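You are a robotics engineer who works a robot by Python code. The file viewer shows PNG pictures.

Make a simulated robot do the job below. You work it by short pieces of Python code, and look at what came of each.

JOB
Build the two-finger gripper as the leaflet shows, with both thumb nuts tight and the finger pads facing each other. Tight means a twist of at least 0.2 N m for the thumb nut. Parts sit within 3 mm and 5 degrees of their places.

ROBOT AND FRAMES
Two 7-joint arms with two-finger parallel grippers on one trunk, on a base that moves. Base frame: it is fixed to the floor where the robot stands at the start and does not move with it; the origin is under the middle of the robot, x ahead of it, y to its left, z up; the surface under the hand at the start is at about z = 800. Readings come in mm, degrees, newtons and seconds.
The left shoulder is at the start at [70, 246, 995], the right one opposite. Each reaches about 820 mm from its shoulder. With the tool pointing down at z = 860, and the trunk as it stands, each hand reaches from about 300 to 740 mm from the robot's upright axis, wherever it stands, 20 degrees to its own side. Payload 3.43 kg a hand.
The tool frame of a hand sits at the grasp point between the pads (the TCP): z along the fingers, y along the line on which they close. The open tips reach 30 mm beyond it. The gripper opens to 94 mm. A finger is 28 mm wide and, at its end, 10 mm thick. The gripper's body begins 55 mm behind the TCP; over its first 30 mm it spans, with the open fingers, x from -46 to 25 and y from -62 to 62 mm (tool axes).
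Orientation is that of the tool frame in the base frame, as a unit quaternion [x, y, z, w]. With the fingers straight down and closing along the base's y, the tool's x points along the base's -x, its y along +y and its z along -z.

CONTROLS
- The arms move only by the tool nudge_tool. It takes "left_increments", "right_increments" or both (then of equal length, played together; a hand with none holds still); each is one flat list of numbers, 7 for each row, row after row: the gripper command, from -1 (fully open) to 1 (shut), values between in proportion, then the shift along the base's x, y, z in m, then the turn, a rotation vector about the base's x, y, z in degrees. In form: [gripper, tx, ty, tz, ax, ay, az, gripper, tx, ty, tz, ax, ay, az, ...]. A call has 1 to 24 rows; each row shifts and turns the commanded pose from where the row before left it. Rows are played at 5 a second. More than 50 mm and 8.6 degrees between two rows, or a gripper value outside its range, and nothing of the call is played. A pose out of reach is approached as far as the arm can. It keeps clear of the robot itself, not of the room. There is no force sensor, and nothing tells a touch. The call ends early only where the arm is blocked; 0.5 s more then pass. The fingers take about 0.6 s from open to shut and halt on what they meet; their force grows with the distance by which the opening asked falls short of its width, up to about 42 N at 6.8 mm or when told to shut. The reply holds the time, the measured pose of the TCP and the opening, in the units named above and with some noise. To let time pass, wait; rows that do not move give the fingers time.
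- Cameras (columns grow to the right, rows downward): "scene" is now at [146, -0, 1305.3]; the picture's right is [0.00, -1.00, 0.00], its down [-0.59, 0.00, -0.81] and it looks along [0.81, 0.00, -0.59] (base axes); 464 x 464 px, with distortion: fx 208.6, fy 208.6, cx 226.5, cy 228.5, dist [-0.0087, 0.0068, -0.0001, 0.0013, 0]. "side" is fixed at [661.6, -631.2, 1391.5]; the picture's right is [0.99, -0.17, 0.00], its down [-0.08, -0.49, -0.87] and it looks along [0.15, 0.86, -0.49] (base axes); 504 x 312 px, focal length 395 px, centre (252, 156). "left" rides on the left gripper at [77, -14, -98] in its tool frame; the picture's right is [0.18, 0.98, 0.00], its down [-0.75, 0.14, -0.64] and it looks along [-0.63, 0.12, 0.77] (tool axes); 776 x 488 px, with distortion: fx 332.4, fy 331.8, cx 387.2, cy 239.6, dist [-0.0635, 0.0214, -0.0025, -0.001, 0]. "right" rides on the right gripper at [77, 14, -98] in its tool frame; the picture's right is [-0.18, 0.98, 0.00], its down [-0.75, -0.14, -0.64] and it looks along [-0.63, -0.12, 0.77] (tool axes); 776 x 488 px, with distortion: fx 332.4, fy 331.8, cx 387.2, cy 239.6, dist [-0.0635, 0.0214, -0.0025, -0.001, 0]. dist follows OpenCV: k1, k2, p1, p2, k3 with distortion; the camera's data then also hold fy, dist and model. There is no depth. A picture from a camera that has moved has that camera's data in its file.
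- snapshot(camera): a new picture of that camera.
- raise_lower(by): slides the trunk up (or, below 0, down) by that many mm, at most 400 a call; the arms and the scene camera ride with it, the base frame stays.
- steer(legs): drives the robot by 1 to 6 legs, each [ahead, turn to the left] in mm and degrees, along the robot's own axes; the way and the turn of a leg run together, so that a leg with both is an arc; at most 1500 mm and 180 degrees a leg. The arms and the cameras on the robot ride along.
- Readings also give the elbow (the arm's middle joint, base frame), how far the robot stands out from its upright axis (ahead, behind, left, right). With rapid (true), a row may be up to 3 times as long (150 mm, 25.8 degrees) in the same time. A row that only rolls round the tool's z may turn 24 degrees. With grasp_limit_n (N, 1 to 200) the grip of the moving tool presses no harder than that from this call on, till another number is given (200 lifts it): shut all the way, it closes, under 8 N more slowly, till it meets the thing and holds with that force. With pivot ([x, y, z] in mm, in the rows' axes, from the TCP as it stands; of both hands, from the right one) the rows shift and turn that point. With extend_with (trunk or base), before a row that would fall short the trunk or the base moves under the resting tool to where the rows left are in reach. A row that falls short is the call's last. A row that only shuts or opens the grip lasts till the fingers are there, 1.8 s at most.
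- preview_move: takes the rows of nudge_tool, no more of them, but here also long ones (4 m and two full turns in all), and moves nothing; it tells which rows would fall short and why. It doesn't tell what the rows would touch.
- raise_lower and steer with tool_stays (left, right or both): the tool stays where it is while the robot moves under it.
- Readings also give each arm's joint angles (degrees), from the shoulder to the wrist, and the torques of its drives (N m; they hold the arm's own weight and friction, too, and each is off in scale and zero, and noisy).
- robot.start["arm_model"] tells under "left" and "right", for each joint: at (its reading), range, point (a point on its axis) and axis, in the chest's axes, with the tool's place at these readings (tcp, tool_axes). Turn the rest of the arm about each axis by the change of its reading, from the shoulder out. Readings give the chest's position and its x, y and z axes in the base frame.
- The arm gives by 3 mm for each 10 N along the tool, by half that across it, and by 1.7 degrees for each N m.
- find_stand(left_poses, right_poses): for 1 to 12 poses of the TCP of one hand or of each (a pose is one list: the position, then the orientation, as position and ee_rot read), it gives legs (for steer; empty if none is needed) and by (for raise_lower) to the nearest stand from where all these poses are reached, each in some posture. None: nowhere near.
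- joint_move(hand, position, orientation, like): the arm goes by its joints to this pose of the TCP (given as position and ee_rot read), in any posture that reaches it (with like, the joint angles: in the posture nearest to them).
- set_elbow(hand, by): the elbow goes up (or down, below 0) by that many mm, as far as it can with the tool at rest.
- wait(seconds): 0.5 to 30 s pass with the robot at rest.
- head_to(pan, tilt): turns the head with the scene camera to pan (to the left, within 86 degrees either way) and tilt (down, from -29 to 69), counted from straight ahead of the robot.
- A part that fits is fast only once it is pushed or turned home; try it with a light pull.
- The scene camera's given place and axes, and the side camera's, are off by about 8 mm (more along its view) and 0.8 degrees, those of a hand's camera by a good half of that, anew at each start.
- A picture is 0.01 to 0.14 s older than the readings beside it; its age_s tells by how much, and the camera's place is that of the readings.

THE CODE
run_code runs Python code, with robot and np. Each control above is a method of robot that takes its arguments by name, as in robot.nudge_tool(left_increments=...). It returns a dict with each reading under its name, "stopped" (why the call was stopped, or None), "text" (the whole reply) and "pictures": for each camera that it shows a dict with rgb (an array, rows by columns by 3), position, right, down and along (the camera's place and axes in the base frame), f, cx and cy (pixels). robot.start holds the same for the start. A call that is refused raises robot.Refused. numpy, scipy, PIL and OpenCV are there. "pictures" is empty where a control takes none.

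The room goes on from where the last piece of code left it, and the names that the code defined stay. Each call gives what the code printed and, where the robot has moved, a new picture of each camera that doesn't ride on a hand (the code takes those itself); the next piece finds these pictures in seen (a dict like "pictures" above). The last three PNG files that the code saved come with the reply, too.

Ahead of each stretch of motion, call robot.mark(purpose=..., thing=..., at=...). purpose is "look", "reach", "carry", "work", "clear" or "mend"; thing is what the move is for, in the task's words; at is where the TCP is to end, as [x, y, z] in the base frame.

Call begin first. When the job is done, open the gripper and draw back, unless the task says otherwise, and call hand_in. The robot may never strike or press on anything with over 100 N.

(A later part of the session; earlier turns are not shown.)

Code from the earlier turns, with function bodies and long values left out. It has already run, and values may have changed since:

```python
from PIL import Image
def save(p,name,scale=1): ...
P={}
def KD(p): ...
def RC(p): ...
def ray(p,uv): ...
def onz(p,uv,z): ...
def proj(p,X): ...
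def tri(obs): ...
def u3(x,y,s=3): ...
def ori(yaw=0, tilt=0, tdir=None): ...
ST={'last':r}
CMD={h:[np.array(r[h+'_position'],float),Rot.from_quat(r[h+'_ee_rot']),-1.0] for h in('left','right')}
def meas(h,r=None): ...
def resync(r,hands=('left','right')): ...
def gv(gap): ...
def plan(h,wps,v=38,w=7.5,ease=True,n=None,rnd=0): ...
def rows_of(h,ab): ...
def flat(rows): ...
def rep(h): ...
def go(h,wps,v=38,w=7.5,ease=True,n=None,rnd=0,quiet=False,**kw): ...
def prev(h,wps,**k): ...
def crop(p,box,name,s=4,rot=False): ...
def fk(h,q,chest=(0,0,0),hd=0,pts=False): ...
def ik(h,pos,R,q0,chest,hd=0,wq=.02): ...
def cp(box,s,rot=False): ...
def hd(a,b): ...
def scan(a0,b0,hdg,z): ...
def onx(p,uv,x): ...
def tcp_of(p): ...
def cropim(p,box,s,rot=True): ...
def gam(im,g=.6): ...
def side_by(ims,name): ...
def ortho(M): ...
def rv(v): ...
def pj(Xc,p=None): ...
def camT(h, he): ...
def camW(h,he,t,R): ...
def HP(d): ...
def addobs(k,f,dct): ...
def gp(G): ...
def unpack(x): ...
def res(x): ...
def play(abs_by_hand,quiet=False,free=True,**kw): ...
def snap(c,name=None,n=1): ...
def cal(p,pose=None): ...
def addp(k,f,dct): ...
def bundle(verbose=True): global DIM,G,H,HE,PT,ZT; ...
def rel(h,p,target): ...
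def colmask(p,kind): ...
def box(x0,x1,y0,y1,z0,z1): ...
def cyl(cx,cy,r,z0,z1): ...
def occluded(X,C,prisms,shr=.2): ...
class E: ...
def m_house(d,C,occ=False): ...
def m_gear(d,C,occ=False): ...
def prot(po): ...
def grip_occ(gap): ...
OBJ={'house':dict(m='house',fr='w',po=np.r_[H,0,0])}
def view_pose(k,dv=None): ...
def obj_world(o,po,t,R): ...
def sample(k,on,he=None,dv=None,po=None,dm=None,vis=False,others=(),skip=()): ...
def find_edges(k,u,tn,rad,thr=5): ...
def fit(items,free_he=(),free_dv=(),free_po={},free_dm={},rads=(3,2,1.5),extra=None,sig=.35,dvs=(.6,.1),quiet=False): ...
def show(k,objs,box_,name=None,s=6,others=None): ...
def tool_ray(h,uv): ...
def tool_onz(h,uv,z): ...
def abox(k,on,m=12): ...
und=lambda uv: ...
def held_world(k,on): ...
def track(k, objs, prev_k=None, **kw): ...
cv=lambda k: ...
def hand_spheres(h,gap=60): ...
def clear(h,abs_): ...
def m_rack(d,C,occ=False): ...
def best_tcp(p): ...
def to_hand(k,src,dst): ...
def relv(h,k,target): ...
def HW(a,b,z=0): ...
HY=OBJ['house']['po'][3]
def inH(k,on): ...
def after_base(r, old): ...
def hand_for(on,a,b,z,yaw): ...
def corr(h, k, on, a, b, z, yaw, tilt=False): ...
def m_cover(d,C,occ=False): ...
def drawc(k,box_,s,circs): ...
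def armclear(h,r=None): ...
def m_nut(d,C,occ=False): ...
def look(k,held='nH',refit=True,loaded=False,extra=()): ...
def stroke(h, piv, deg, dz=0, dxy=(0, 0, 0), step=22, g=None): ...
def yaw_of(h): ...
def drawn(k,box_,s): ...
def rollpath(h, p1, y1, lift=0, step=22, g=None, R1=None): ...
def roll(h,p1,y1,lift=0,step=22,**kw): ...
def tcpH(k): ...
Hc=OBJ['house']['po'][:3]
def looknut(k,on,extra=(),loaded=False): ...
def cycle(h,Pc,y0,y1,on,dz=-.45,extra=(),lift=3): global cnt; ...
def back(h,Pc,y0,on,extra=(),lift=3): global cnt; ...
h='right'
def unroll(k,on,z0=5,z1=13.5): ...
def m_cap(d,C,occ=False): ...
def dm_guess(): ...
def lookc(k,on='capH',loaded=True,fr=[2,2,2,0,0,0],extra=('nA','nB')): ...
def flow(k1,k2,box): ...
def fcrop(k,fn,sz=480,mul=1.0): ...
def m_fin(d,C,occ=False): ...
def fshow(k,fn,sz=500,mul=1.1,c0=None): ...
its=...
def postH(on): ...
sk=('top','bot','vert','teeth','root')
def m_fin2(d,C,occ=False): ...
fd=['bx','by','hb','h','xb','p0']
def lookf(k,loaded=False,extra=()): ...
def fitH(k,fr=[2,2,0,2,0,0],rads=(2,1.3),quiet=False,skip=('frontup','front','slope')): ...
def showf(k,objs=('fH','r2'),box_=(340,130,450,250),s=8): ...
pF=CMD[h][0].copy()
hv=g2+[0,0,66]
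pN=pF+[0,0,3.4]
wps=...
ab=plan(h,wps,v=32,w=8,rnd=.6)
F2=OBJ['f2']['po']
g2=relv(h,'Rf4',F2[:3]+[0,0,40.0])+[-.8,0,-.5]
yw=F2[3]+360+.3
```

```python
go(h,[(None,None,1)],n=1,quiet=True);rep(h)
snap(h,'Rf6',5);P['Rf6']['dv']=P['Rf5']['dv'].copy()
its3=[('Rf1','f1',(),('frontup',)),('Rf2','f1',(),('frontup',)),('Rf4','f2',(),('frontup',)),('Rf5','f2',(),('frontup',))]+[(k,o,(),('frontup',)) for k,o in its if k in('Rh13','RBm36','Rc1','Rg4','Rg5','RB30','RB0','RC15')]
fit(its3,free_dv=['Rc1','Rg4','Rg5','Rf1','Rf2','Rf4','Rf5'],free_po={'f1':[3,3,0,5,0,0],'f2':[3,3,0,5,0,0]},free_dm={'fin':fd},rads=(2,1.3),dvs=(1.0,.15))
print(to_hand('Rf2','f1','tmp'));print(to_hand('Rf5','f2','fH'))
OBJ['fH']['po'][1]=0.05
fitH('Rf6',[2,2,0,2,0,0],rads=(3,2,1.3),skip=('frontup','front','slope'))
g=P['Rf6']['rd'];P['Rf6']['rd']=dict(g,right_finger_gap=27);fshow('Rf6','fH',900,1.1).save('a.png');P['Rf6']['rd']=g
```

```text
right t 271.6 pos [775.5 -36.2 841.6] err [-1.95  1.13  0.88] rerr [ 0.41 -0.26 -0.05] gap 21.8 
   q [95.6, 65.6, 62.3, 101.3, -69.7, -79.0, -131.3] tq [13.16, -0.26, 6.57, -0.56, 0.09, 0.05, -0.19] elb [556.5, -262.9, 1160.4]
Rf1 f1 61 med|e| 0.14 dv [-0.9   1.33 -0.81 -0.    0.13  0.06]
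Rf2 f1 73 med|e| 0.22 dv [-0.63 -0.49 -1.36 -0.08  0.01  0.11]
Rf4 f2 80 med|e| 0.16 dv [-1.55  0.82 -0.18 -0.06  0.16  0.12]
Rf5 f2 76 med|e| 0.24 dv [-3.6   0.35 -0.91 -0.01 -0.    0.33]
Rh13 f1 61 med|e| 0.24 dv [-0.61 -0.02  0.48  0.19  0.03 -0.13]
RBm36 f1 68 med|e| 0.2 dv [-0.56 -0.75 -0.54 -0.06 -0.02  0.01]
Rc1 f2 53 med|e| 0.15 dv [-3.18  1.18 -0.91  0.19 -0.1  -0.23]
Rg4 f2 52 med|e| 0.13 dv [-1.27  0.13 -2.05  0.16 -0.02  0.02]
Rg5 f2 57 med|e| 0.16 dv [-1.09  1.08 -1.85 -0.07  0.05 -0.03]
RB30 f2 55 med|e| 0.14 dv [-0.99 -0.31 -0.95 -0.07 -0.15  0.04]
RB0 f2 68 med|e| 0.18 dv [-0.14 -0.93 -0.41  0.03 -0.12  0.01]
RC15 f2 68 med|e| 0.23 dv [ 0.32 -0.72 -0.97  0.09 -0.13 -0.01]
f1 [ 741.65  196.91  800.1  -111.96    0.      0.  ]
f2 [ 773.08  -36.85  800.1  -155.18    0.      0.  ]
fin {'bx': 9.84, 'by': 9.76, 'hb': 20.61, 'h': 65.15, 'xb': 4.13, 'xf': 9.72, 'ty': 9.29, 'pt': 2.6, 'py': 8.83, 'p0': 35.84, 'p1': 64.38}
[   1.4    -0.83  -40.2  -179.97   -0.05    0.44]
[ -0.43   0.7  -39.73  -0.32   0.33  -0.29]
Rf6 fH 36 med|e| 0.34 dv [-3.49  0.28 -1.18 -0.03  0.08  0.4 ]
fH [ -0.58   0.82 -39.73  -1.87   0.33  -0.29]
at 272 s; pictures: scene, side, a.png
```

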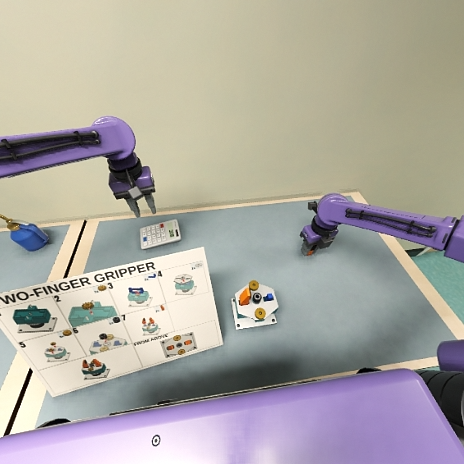

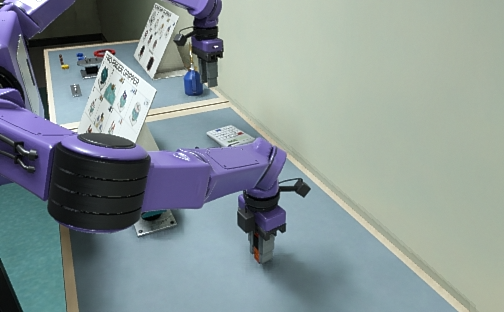

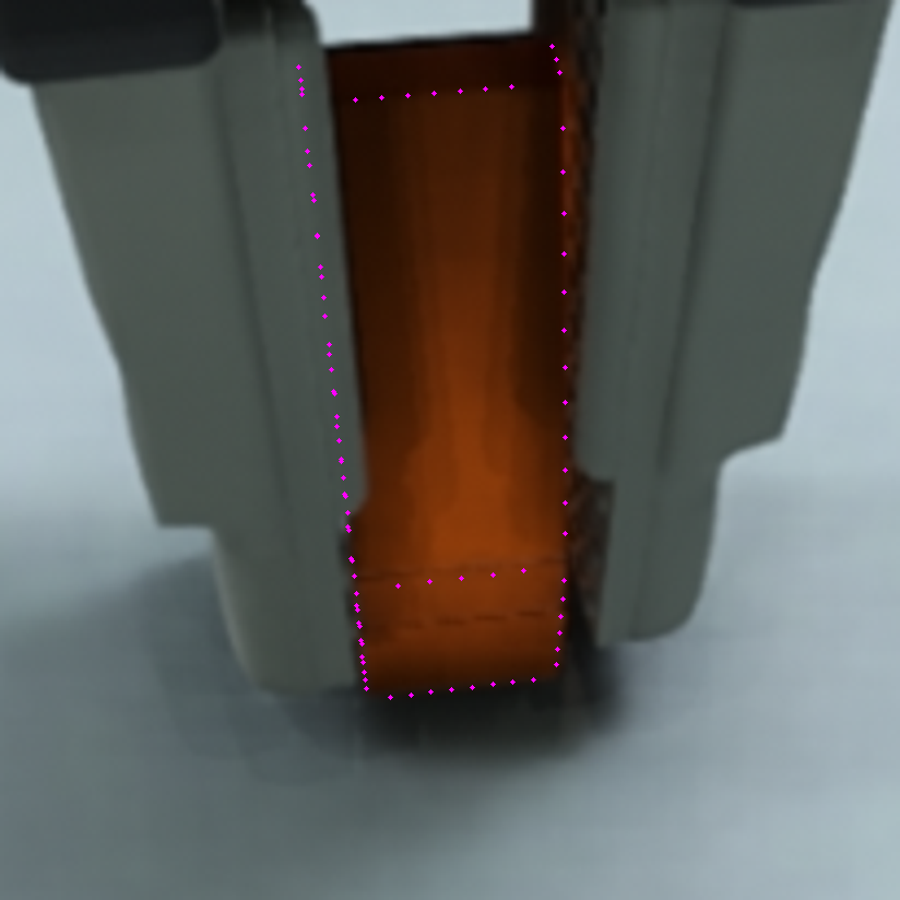

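```python
OBJ['fH']['po'][:]=[-.5,.3,-39.9,-1.0,0,0]
pR=postH('r1')
tp,tR=hand_for('fH',pR[0],pR[1]-.3,33,90);tp=tp-np.array([-2.6,.4,.2]);print(tp)
robot.mark(purpose='carry',thing='second orange finger',at=list(map(float,tp-[0,0,22])))
wps=[(CMD[h][0]+[0,0,35],None,None),(np.array([690,15,958.]),ori(160),None),(tp+[22,-22,16],ori(114),None),(tp,tR,None)]
print(clear(h,plan(h,wps,v=30,rnd=.6)))
go(h,wps,v=30,w=8,rnd=.6,quiet=True);rep(h);print(armclear(h))
lookf('Rq4',extra=('fL',))
fitH('Rq4',[2,2,0,2,0,0],rads=(3,2,1.3))
print(inH('Rq4','fH'))
show('Rq4',['fH','cover','r1','cap','nA','nB','fL'],(270,100,510,380),'b.png',4)
showf('Rq4',('fH','r1'),(340,120,450,250))
```

```text
[557.76 109.06 960.89]
[296 292 281 270 256 243 231 218 204 191 174 158 143 128 109 100]
right t 275.2 pos [555.9 109.9 961. ] err [-1.86  0.84  0.11] rerr [-0.34  0.11 -0.27] gap 21.8 
   q [118.9, 51.7, 61.1, 141.8, -57.7, -87.2, 18.8] tq [9.84, -0.35, 5.05, -1.35, 0.04, 0.04, -0.22] elb [585.7, -208.2, 1244.6]
[406, 188]
Rq4 part [  0.32 -33.8   32.57  89.76  -0.16   0.17] true-cmd [-2.7   0.58 -0.23]
Rq4 fH 35 med|e| 0.15 dv [-0.78  0.16  0.01  0.16  0.07 -0.03]
fH [ -0.32   0.31 -39.9   -3.24   0.     0.  ]
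[  0.31 -33.62  32.57  87.51  -0.16   0.17]
at 275 s; pictures: scene, side, b.png, a.png
```

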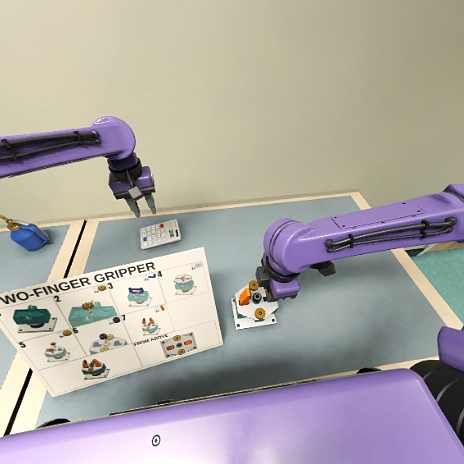

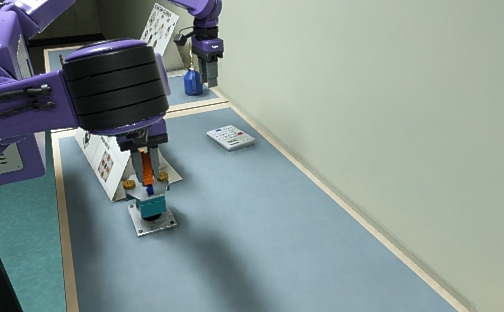

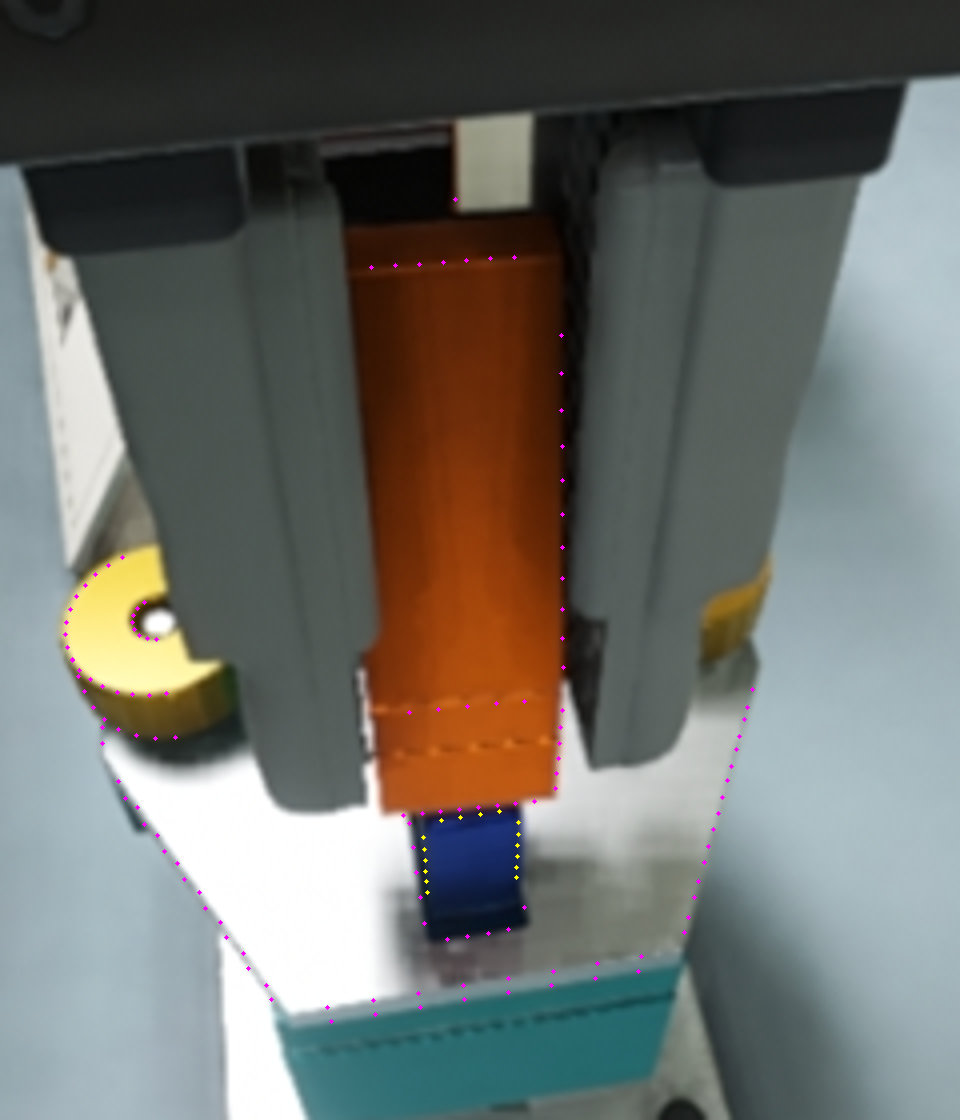

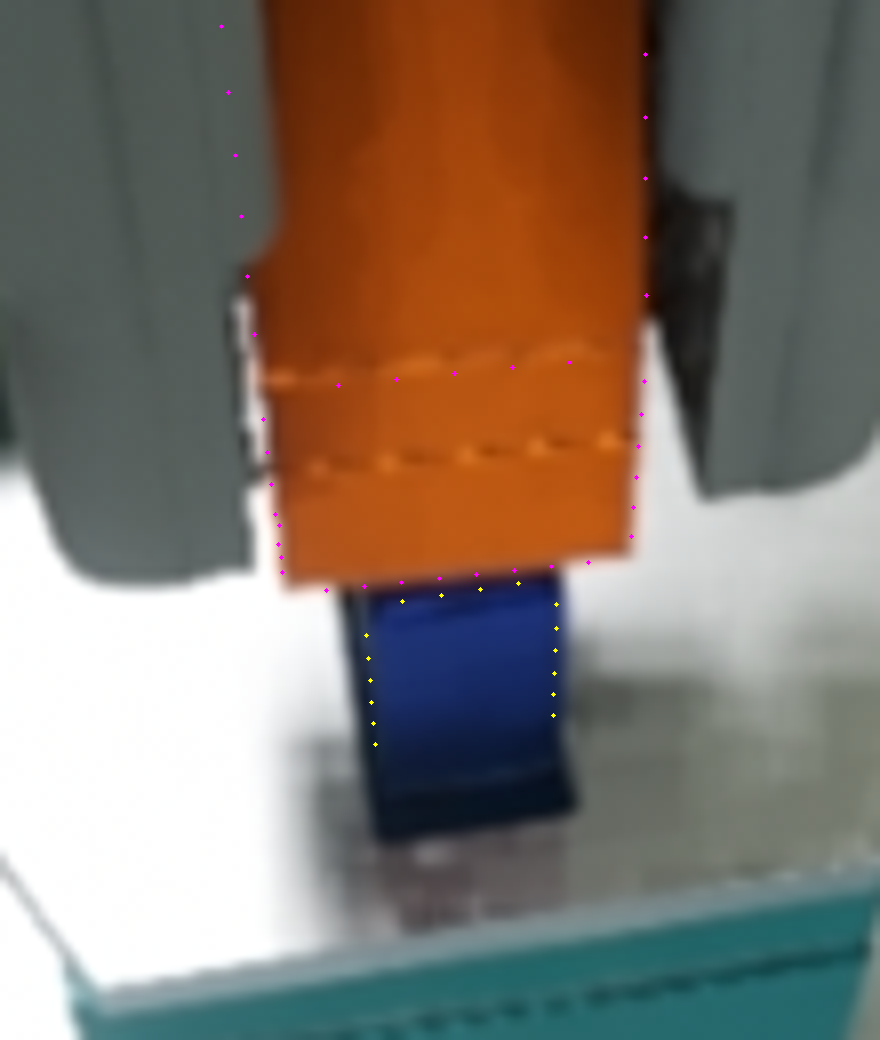

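```python
fitH('Rq4',[2,2,0,8,0,0],rads=(2,1.3),skip=('frontup','front','knee'))
a_=OBJ['fH']['po'].copy()
fitH('Rq4',[2,2,1,8,1,1],rads=(2,1.3),skip=('frontup','front','knee'))
OBJ['fH']['po']=a_
r1o=OBJ['r1']['po'].copy()
fit([('Rq4','r1',('cover','fH','cap'),sk)],free_po={'r1':[2,2,0,.3,0,0]},rads=(2,1.3));print(postH('r1'))
showf('Rq4',('fH','r1'),(365,135,425,200),14)
```

```text
Rq4 fH 46 med|e| 0.14 dv [-0.78  0.16  0.01  0.16  0.07 -0.03]
fH [ -0.33   0.35 -39.9   -3.34   0.     0.  ]
Rq4 fH 46 med|e| 0.12 dv [-0.78  0.16  0.01  0.16  0.07 -0.03]
fH [ -0.2    0.28 -40.32  -3.6    0.03   0.44]
Rq4 r1 12 med|e| 0.19 dv [-0.78  0.16  0.01  0.16  0.07 -0.03]
r1 [555.69 106.67 879.   106.83   0.     0.  ]
[  0.52 -36.21  -9.19  90.73]
at 275 s; pictures: a.png
```

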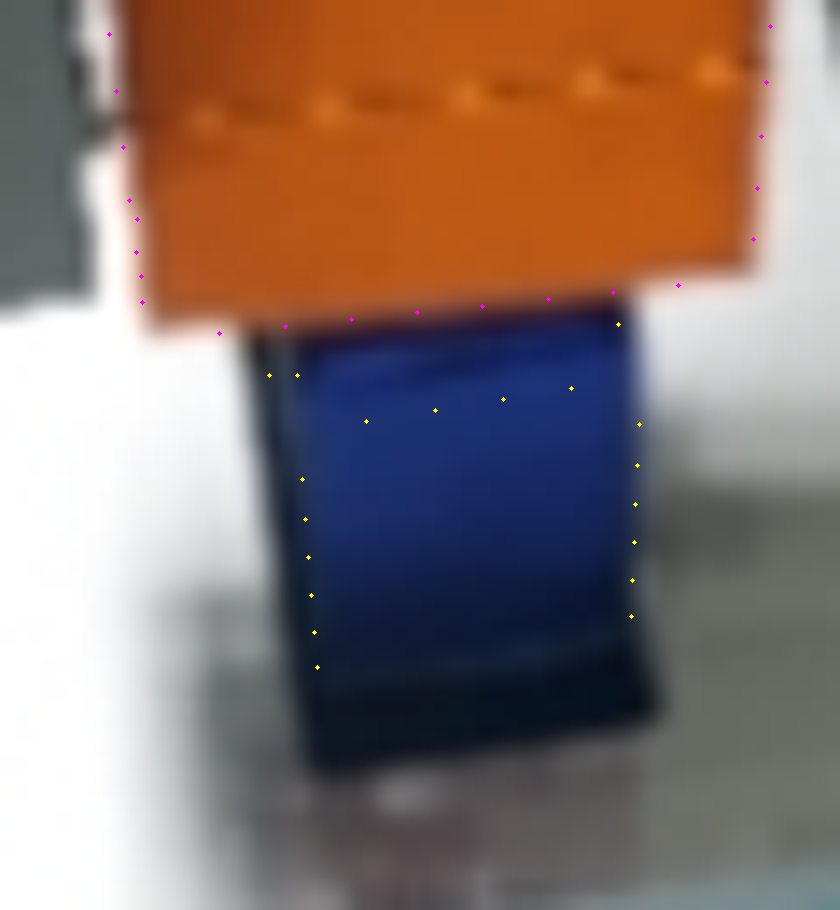

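```python
c=cv('Rq4');f=cp((365,135,425,200),14,True);ZH=rv([0,0,HY])
toH=lambda x:ZH.T@(x-Hc)
for (x,y),z in(((450,340),23.2),((450,365),22.6),((450,385),22.0),((480,668),-.45),((480,748),4.7),((640,440),19),((628,600),6),((303,480),19)):
    print((x,y),z,toH(onz(c,f(x,y),Hc[2]+z)))
# the same edge of the left post's rack, seen before it was touched
c=cv('Rp1');f1_=cp((350,140,440,240),10,True);print('left rack line',toH(onz(c,f1_(480,795),Hc[2]-.45)))
im=P['Rq4']['rgb'].astype(float)
Image.fromarray(np.clip((np.array(cropim(P['Rq4'],(365,135,425,200),14,True))/255.)**.55*300,0,255).astype(np.uint8)).save('a.png')
```

```text
(450, 340) 23.2 [  0.36 -39.46  23.2 ]
(450, 365) 22.6 [  0.25 -40.09  22.6 ]
(450, 385) 22.0 [  0.17 -40.53  22.  ]
(480, 668) -0.45 [  1.03 -40.7   -0.45]
(480, 748) 4.7 [  0.19 -46.15   4.7 ]
(640, 440) 19 [  6.57 -42.12  19.  ]
(628, 600) 6 [  6.43 -41.88   6.  ]
(303, 480) 19 [ -5.19 -41.73  19.  ]
left rack line [-0.08 28.41 -0.45]
at 275 s; pictures: a.png
```

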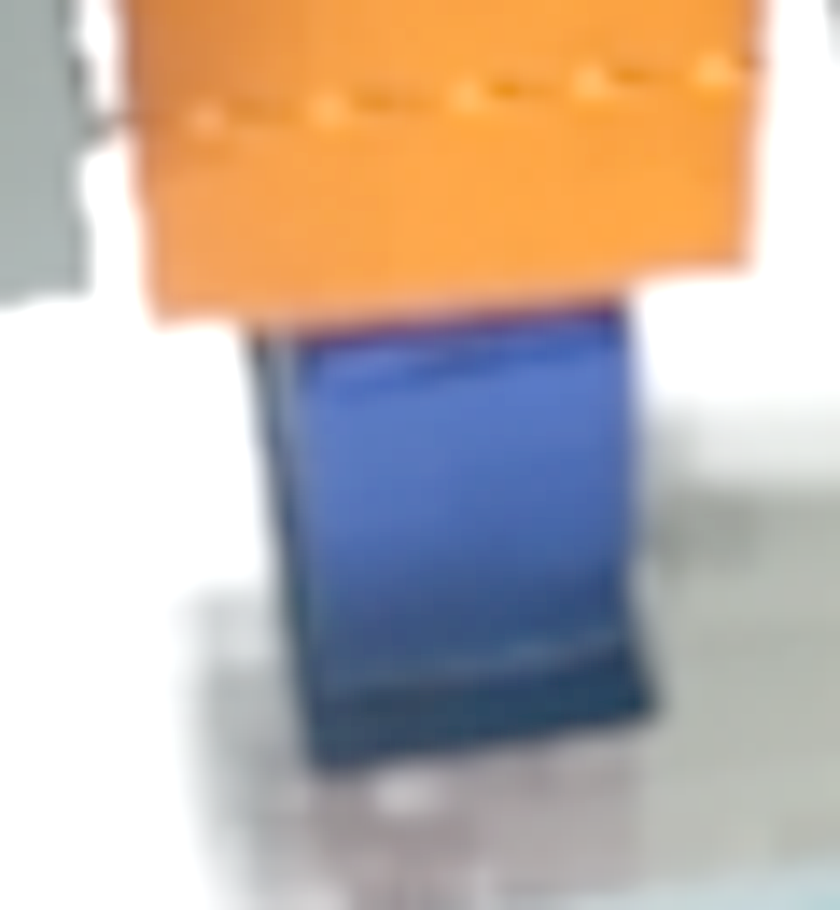

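```python
OBJ['r1']['po']=np.r_[HW(.55,-33.95,-9.19),HY+90.2,0,0]
OBJ['fH']['po'][:]=[-.25,.32,-40.1,-3.4,0,0]
p,R=corr(h,'Rq4','fH',.55,-33.95,24.8,90.2)
go(h,[(p,R,None)],n=2,quiet=True);rep(h)
lookf('Rq5',extra=('fL',))
showf('Rq5',('fH','r1'),(340,120,450,250))
```

```text
right t 275.9 pos [555.8 110.1 952.8] err [-2.29  1.34 -0.52] rerr [-0.23 -0.53 -0.41] gap 21.8 
   q [117.8, 51.5, 60.7, 142.0, -59.8, -86.7, 16.8] tq [9.82, -0.82, 4.55, -1.24, 0.03, 0.07, -0.23] elb [584.4, -207.4, 1240.9]
Rq5 part [  0.5  -33.37  25.52  89.85  -0.22  -0.3 ] true-cmd [-3.23  1.07  0.5 ]
at 276 s; pictures: scene, side, a.png
```

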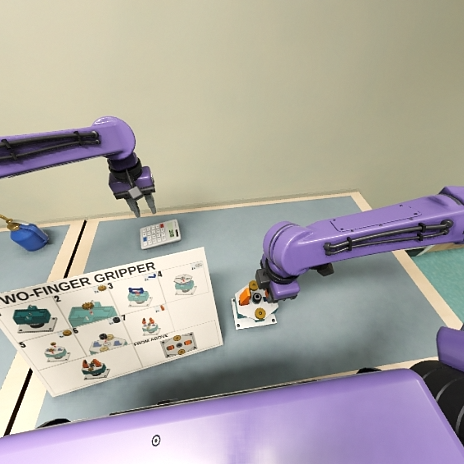

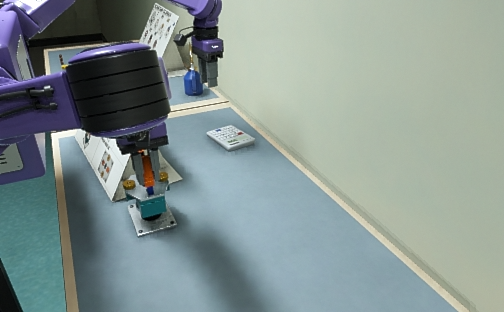

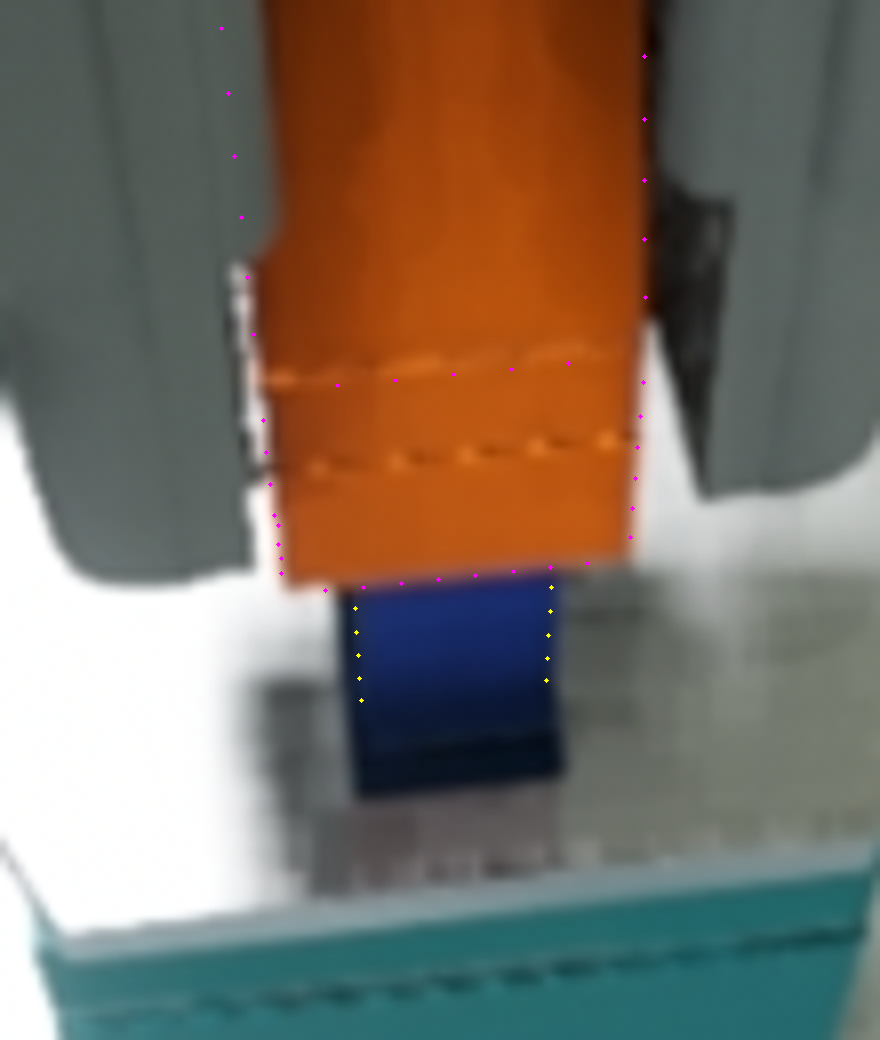

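```python
p,R=corr(h,'Rq5','fH',.6,-33.95,18.0,90.2)
robot.mark(purpose='work',thing='second orange finger',at=list(map(float,p-[0,0,7])))
p0=CMD[h][0]
play({h:[(np.r_[p[:2],p0[2]-z],R,1) for z in(1.2,3.3,5.5)]+[(p,R,1)]},quiet=True);rep(h)
lookf('Rq6',loaded=True,extra=('fL',));print('part',flow('Rq5','Rq6',(378,185,412,215)))
showf('Rq6',('fH','r1'),(340,120,450,250))
```

```text
right t 277.0 pos [556.2 109.1 944.8] err [-2.14  0.87 -0.99] rerr [-0.17 -0.44 -0.35] gap 21.8 
   q [116.7, 51.5, 59.9, 141.9, -61.8, -85.9, 16.2] tq [10.09, -1.06, 4.69, -1.36, 0.01, 0.06, -0.2] elb [588.4, -207.5, 1234.6]
Rq6 part [  0.38 -34.1   16.96  90.43  -0.3   -0.29] true-cmd [-3.4   0.92 -0.55]
part (array([-0. ,  0.1], dtype=float32), 0.961)
at 277 s; pictures: scene, side, a.png
```

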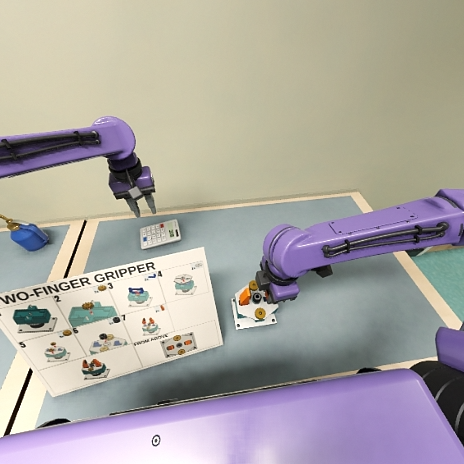

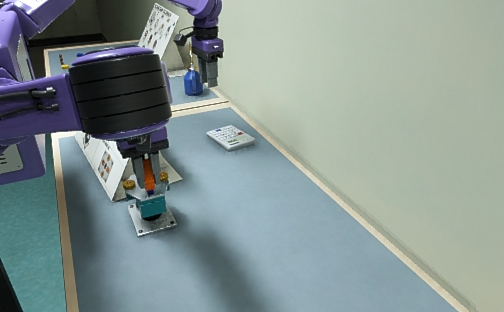

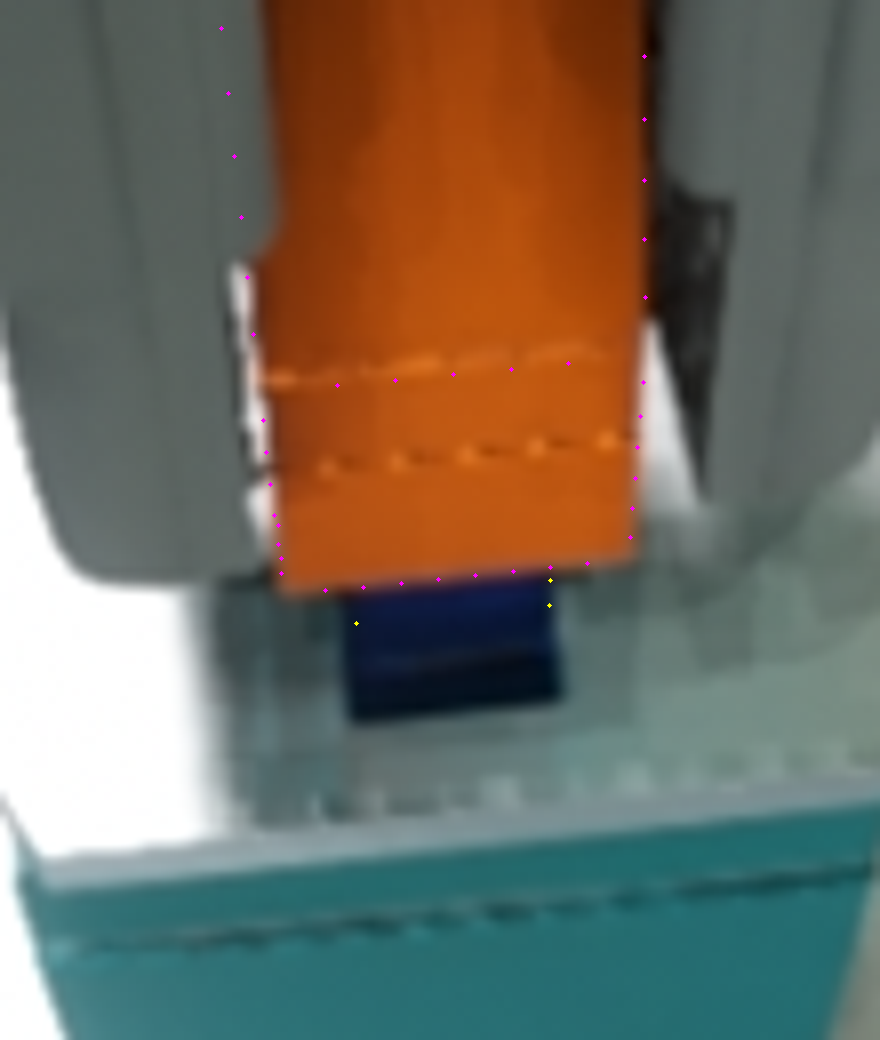

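```python
p,R=corr(h,'Rq6','fH',.45,-34.05,11.2,90.2);pG=p.copy()
go(h,[(pG-[0,0,7],R,None)],n=5,quiet=True);rep(h)
lookf('Rq7',loaded=True,extra=('fL',));print('part',flow('Rq6','Rq7',(378,185,412,215)))
showf('Rq7',('fH','r1'),(340,120,450,250))
```

```text
right t 278.1 pos [556.2 108.8 939.8] err [-2.19  0.5   6.76] rerr [-0.33 -0.47 -0.12] gap 21.8 
   q [115.9, 51.0, 59.1, 141.4, -63.3, -85.2, 16.0] tq [6.5, -1.13, 0.99, -0.79, 0.03, 0.53, -0.24] elb [587.2, -206.4, 1237.5]
Rq7 part [  0.54 -34.36  11.24  90.55  -0.43  -0.33] true-cmd [-3.28  0.72  6.49]
part (array([0.42, 0.12], dtype=float32), 0.916)
at 278 s; pictures: scene, side, a.png
```

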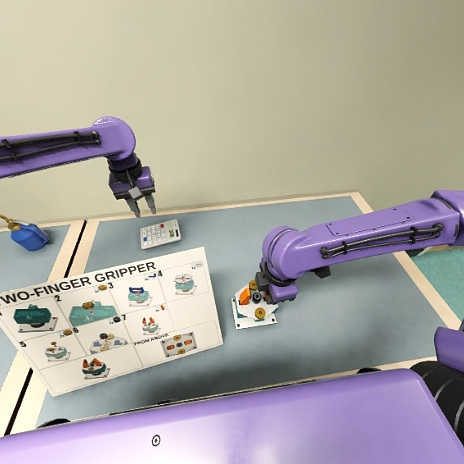

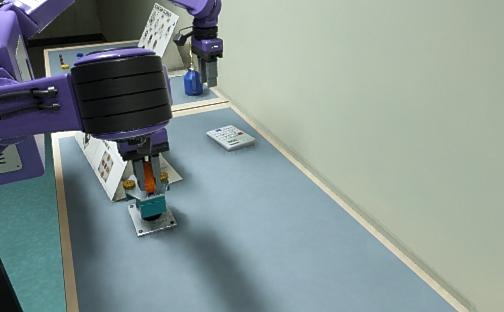

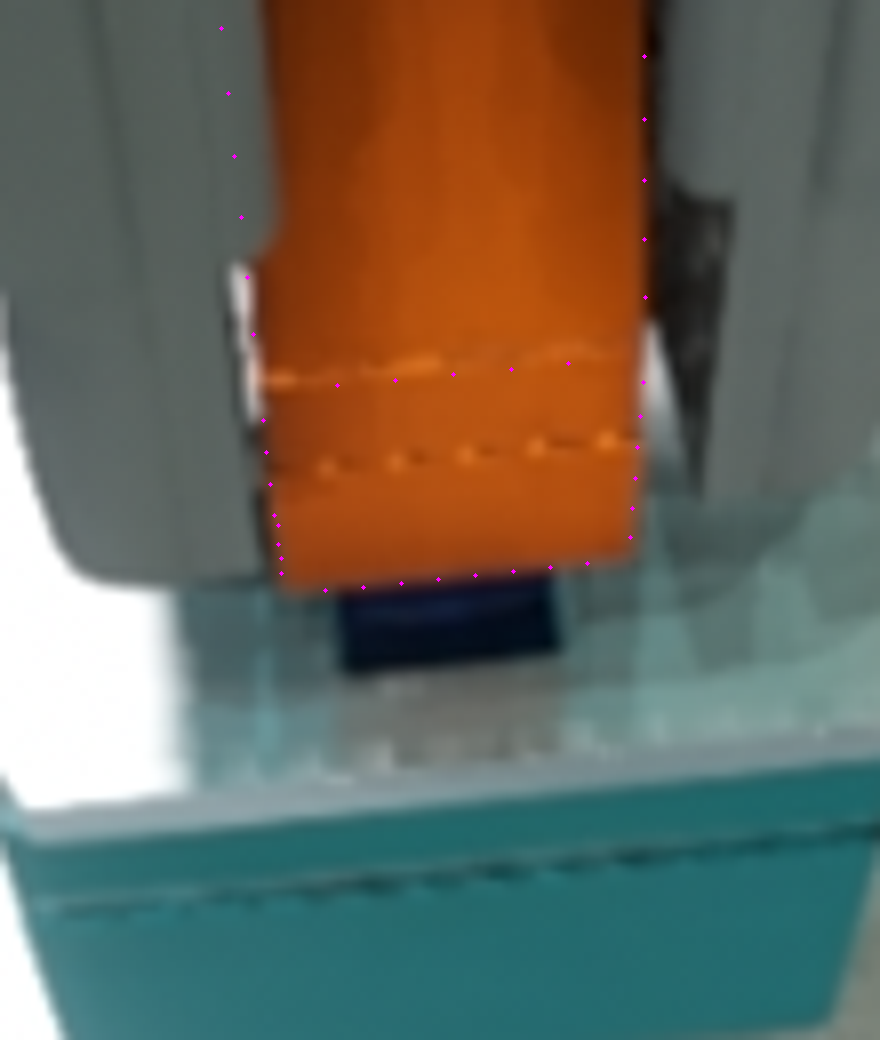

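```python
go(h,[(pG+[0,0,2.3],None,None)],n=2,quiet=True);rep(h)
lookf('Rq8',loaded=True,extra=('fL',));print('part',flow('Rq7','Rq8',(378,185,412,215)))
showf('Rq8',('fH','r1'),(340,120,450,250))
```

```text
right t 279.0 pos [556.2 108.8 940.3] err [-2.19  0.5  -2.04] rerr [-0.33 -0.47 -0.12] gap 21.8 
   q [116.4, 51.0, 59.0, 141.7, -63.0, -85.2, 16.2] tq [11.72, 0.24, 5.94, -1.85, 0.05, -0.05, -0.24] elb [587.3, -206.8, 1235.5]
Rq8 part [  0.54 -34.24  11.37  90.53  -0.46  -0.29] true-cmd [-3.3   0.87 -2.68]
part (array([0.36, 0.01], dtype=float32), 0.919)
at 279 s; pictures: scene, side, a.png
```

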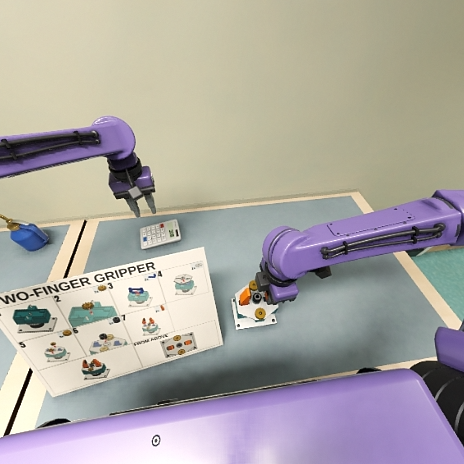

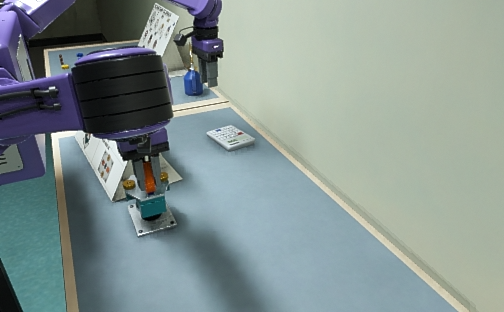

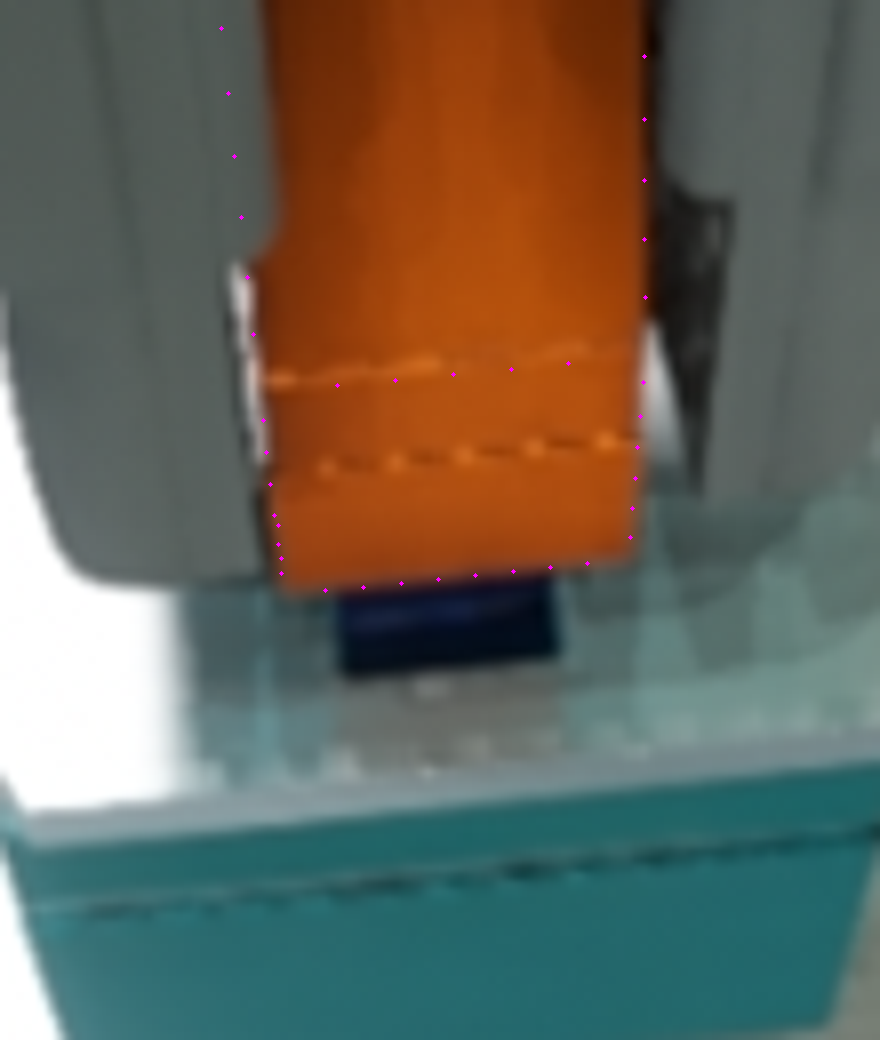

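```python
pE=HW(10,-125,150)
wps=[(pG+[0,0,84],None,gv(34)),(pE,None,-1)]
print(clear(h,plan(h,wps)))
robot.mark(purpose='clear',thing='two-finger gripper',at=list(map(float,pE)))
go(h,[(pG,None,gv(34))],n=1,quiet=True);print(ST['last']['right_finger_gap'])
go(h,wps,v=28,rnd=.6,quiet=True);rep(h)
snap(h,'Rz',6);snap('scene','Sz',8);snap('side','SDz',8)
Image.fromarray(P['Rz']['rgb']).rotate(180).save('a.png')
side_by([cropim(P['Sz'],(215,262,295,342),9,False),cropim(P['SDz'],(110,150,200,240),8,False)],'b.png')
```

```text
[101 110 124 154 185 200]
34.2
right t 281.7 pos [ 587.    24.  1038.1] err [-2.42  0.01 -0.09] rerr [-0.23 -0.12 -0.12] gap 93.7 
   q [133.1, 76.3, 61.2, 143.2, -38.1, -110.4, 5.8] tq [8.22, -3.54, 4.56, -2.84, 0.15, -0.07, -0.16] elb [499.5, -299.7, 1216.9]
at 282 s; pictures: scene, side, a.png, b.png
```

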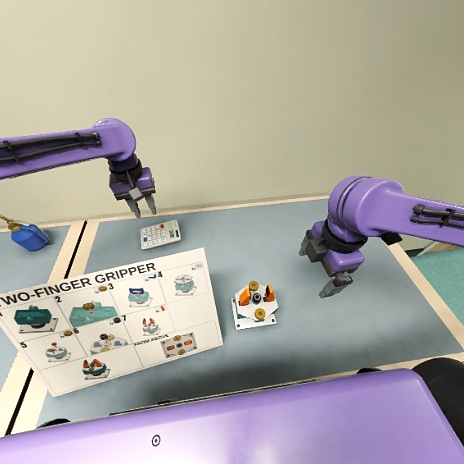

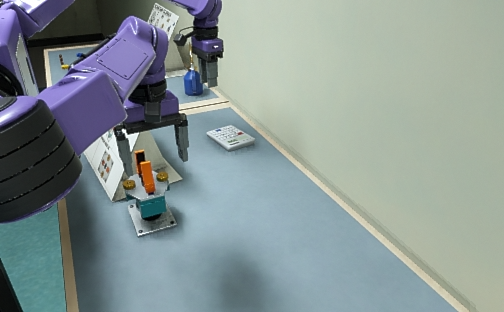

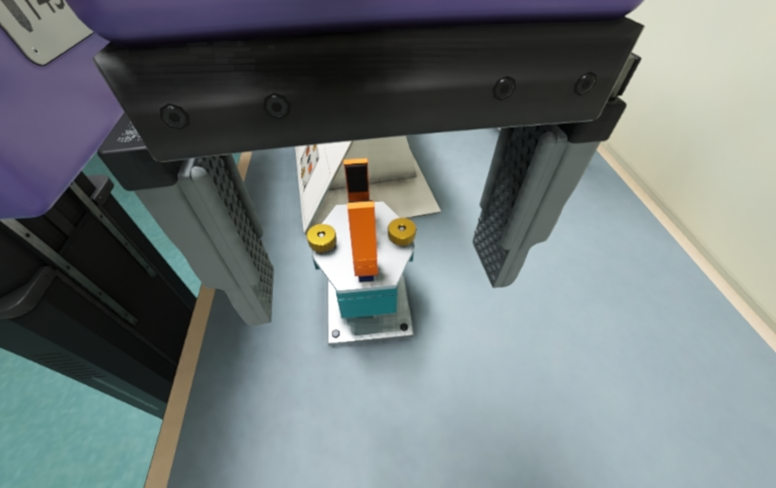

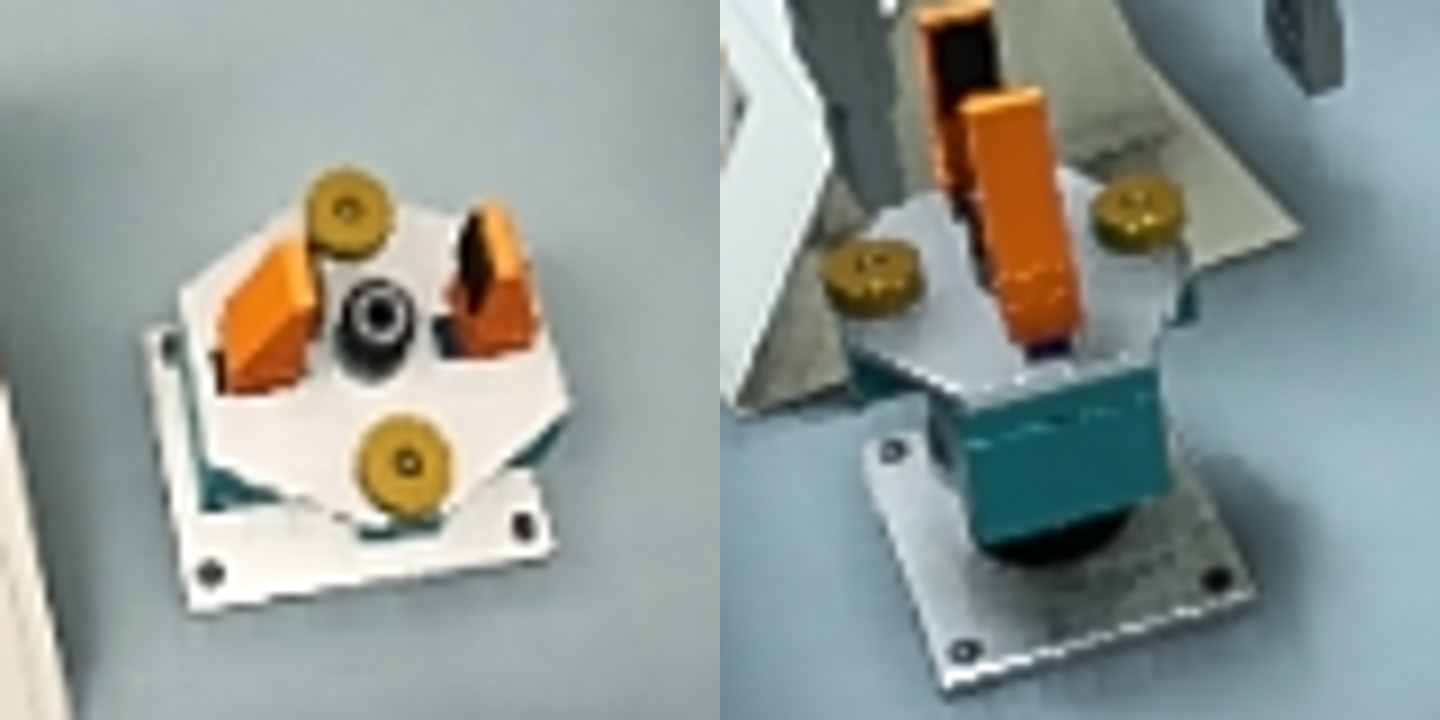

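```python
OBJ['fR']=dict(m='fin',fr='w',po=np.r_[HW(.54,-34.25,11.2),HY+90.4,0,0])
oth=('nA','nB','cap','fL','fR')
fit([('Rz','house',oth+('cover',)),('Rz','cover',oth,('bosstop','bot','hole','spig','boss','slot'))],free_dv=['Rz'],rads=(4,2,1.3),dvs=(1.5,.15))
fit([('Rz',o,oth+('cover',),('frontup',)) for o in('fL','fR')]+[('Rz',o,oth) for o in('nA','nB')],free_po={'fL':[1,1,1,2,2,2],'fR':[1,1,1,2,2,2],'nA':[0,0,2,0,0,0],'nB':[0,0,2,0,0,0]},rads=(2,1.3),quiet=True)
for o in('fL','fR','nA','nB'): print(o,postH(o),OBJ[o]['po'][4:])
show('Rz',['fL','fR','nA','nB'],(340,150,490,345),'a.png',5,others=list(oth)+['cover'])
side_by([Image.fromarray(P[k]['rgb']).resize((756,468)) for k in('side','SDz')],'b.png')
```

```text
Rz house 52 med|e| 0.15 dv [-1.37  0.98 -0.16  0.02  0.06 -0.08]
Rz cover 41 med|e| 0.16 dv [-1.37  0.98 -0.16  0.02  0.06 -0.08]
fL [ -0.13  33.49  11.42 -91.12] [ 0.02 -0.53]
fR [  0.93 -34.44  10.81  88.87] [-0.   0.5]
nA [-36.83   0.     4.99 -16.1 ] [0. 0.]
nB [ 36.83  -0.     4.44 -16.1 ] [0. 0.]
at 282 s; pictures: a.png, b.png
```

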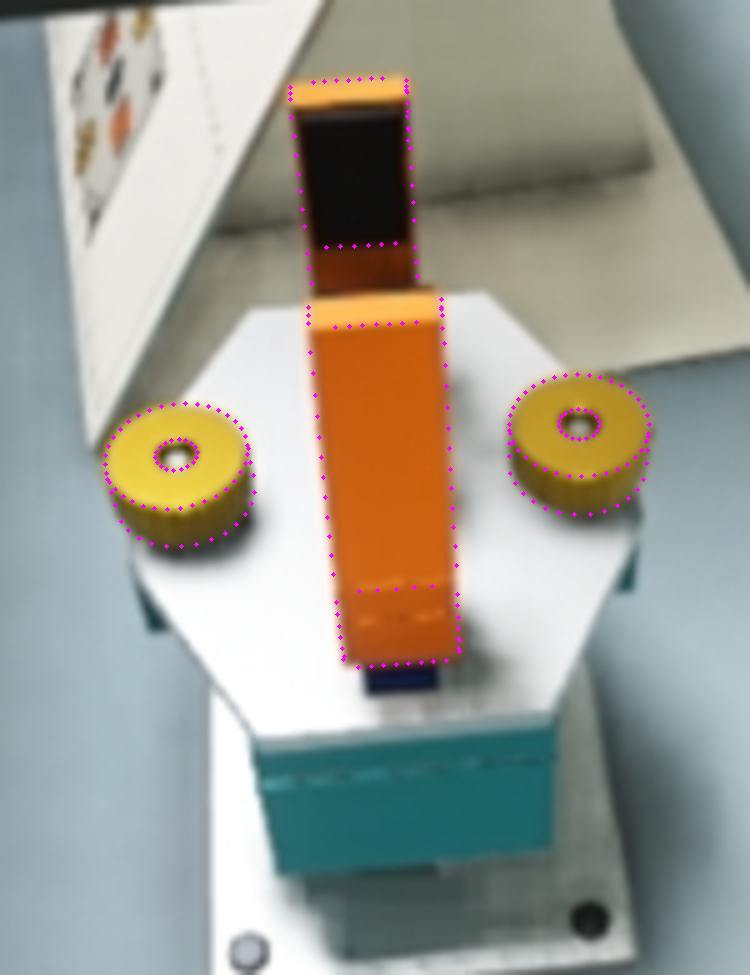

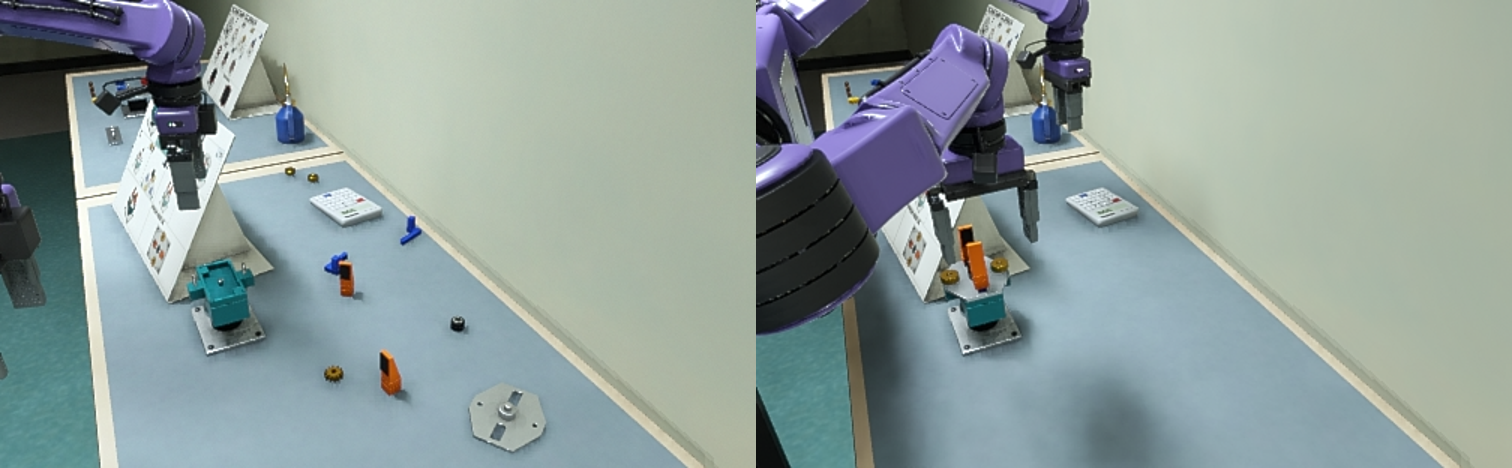

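Request:
hand_in()

```text
Handed in.
```

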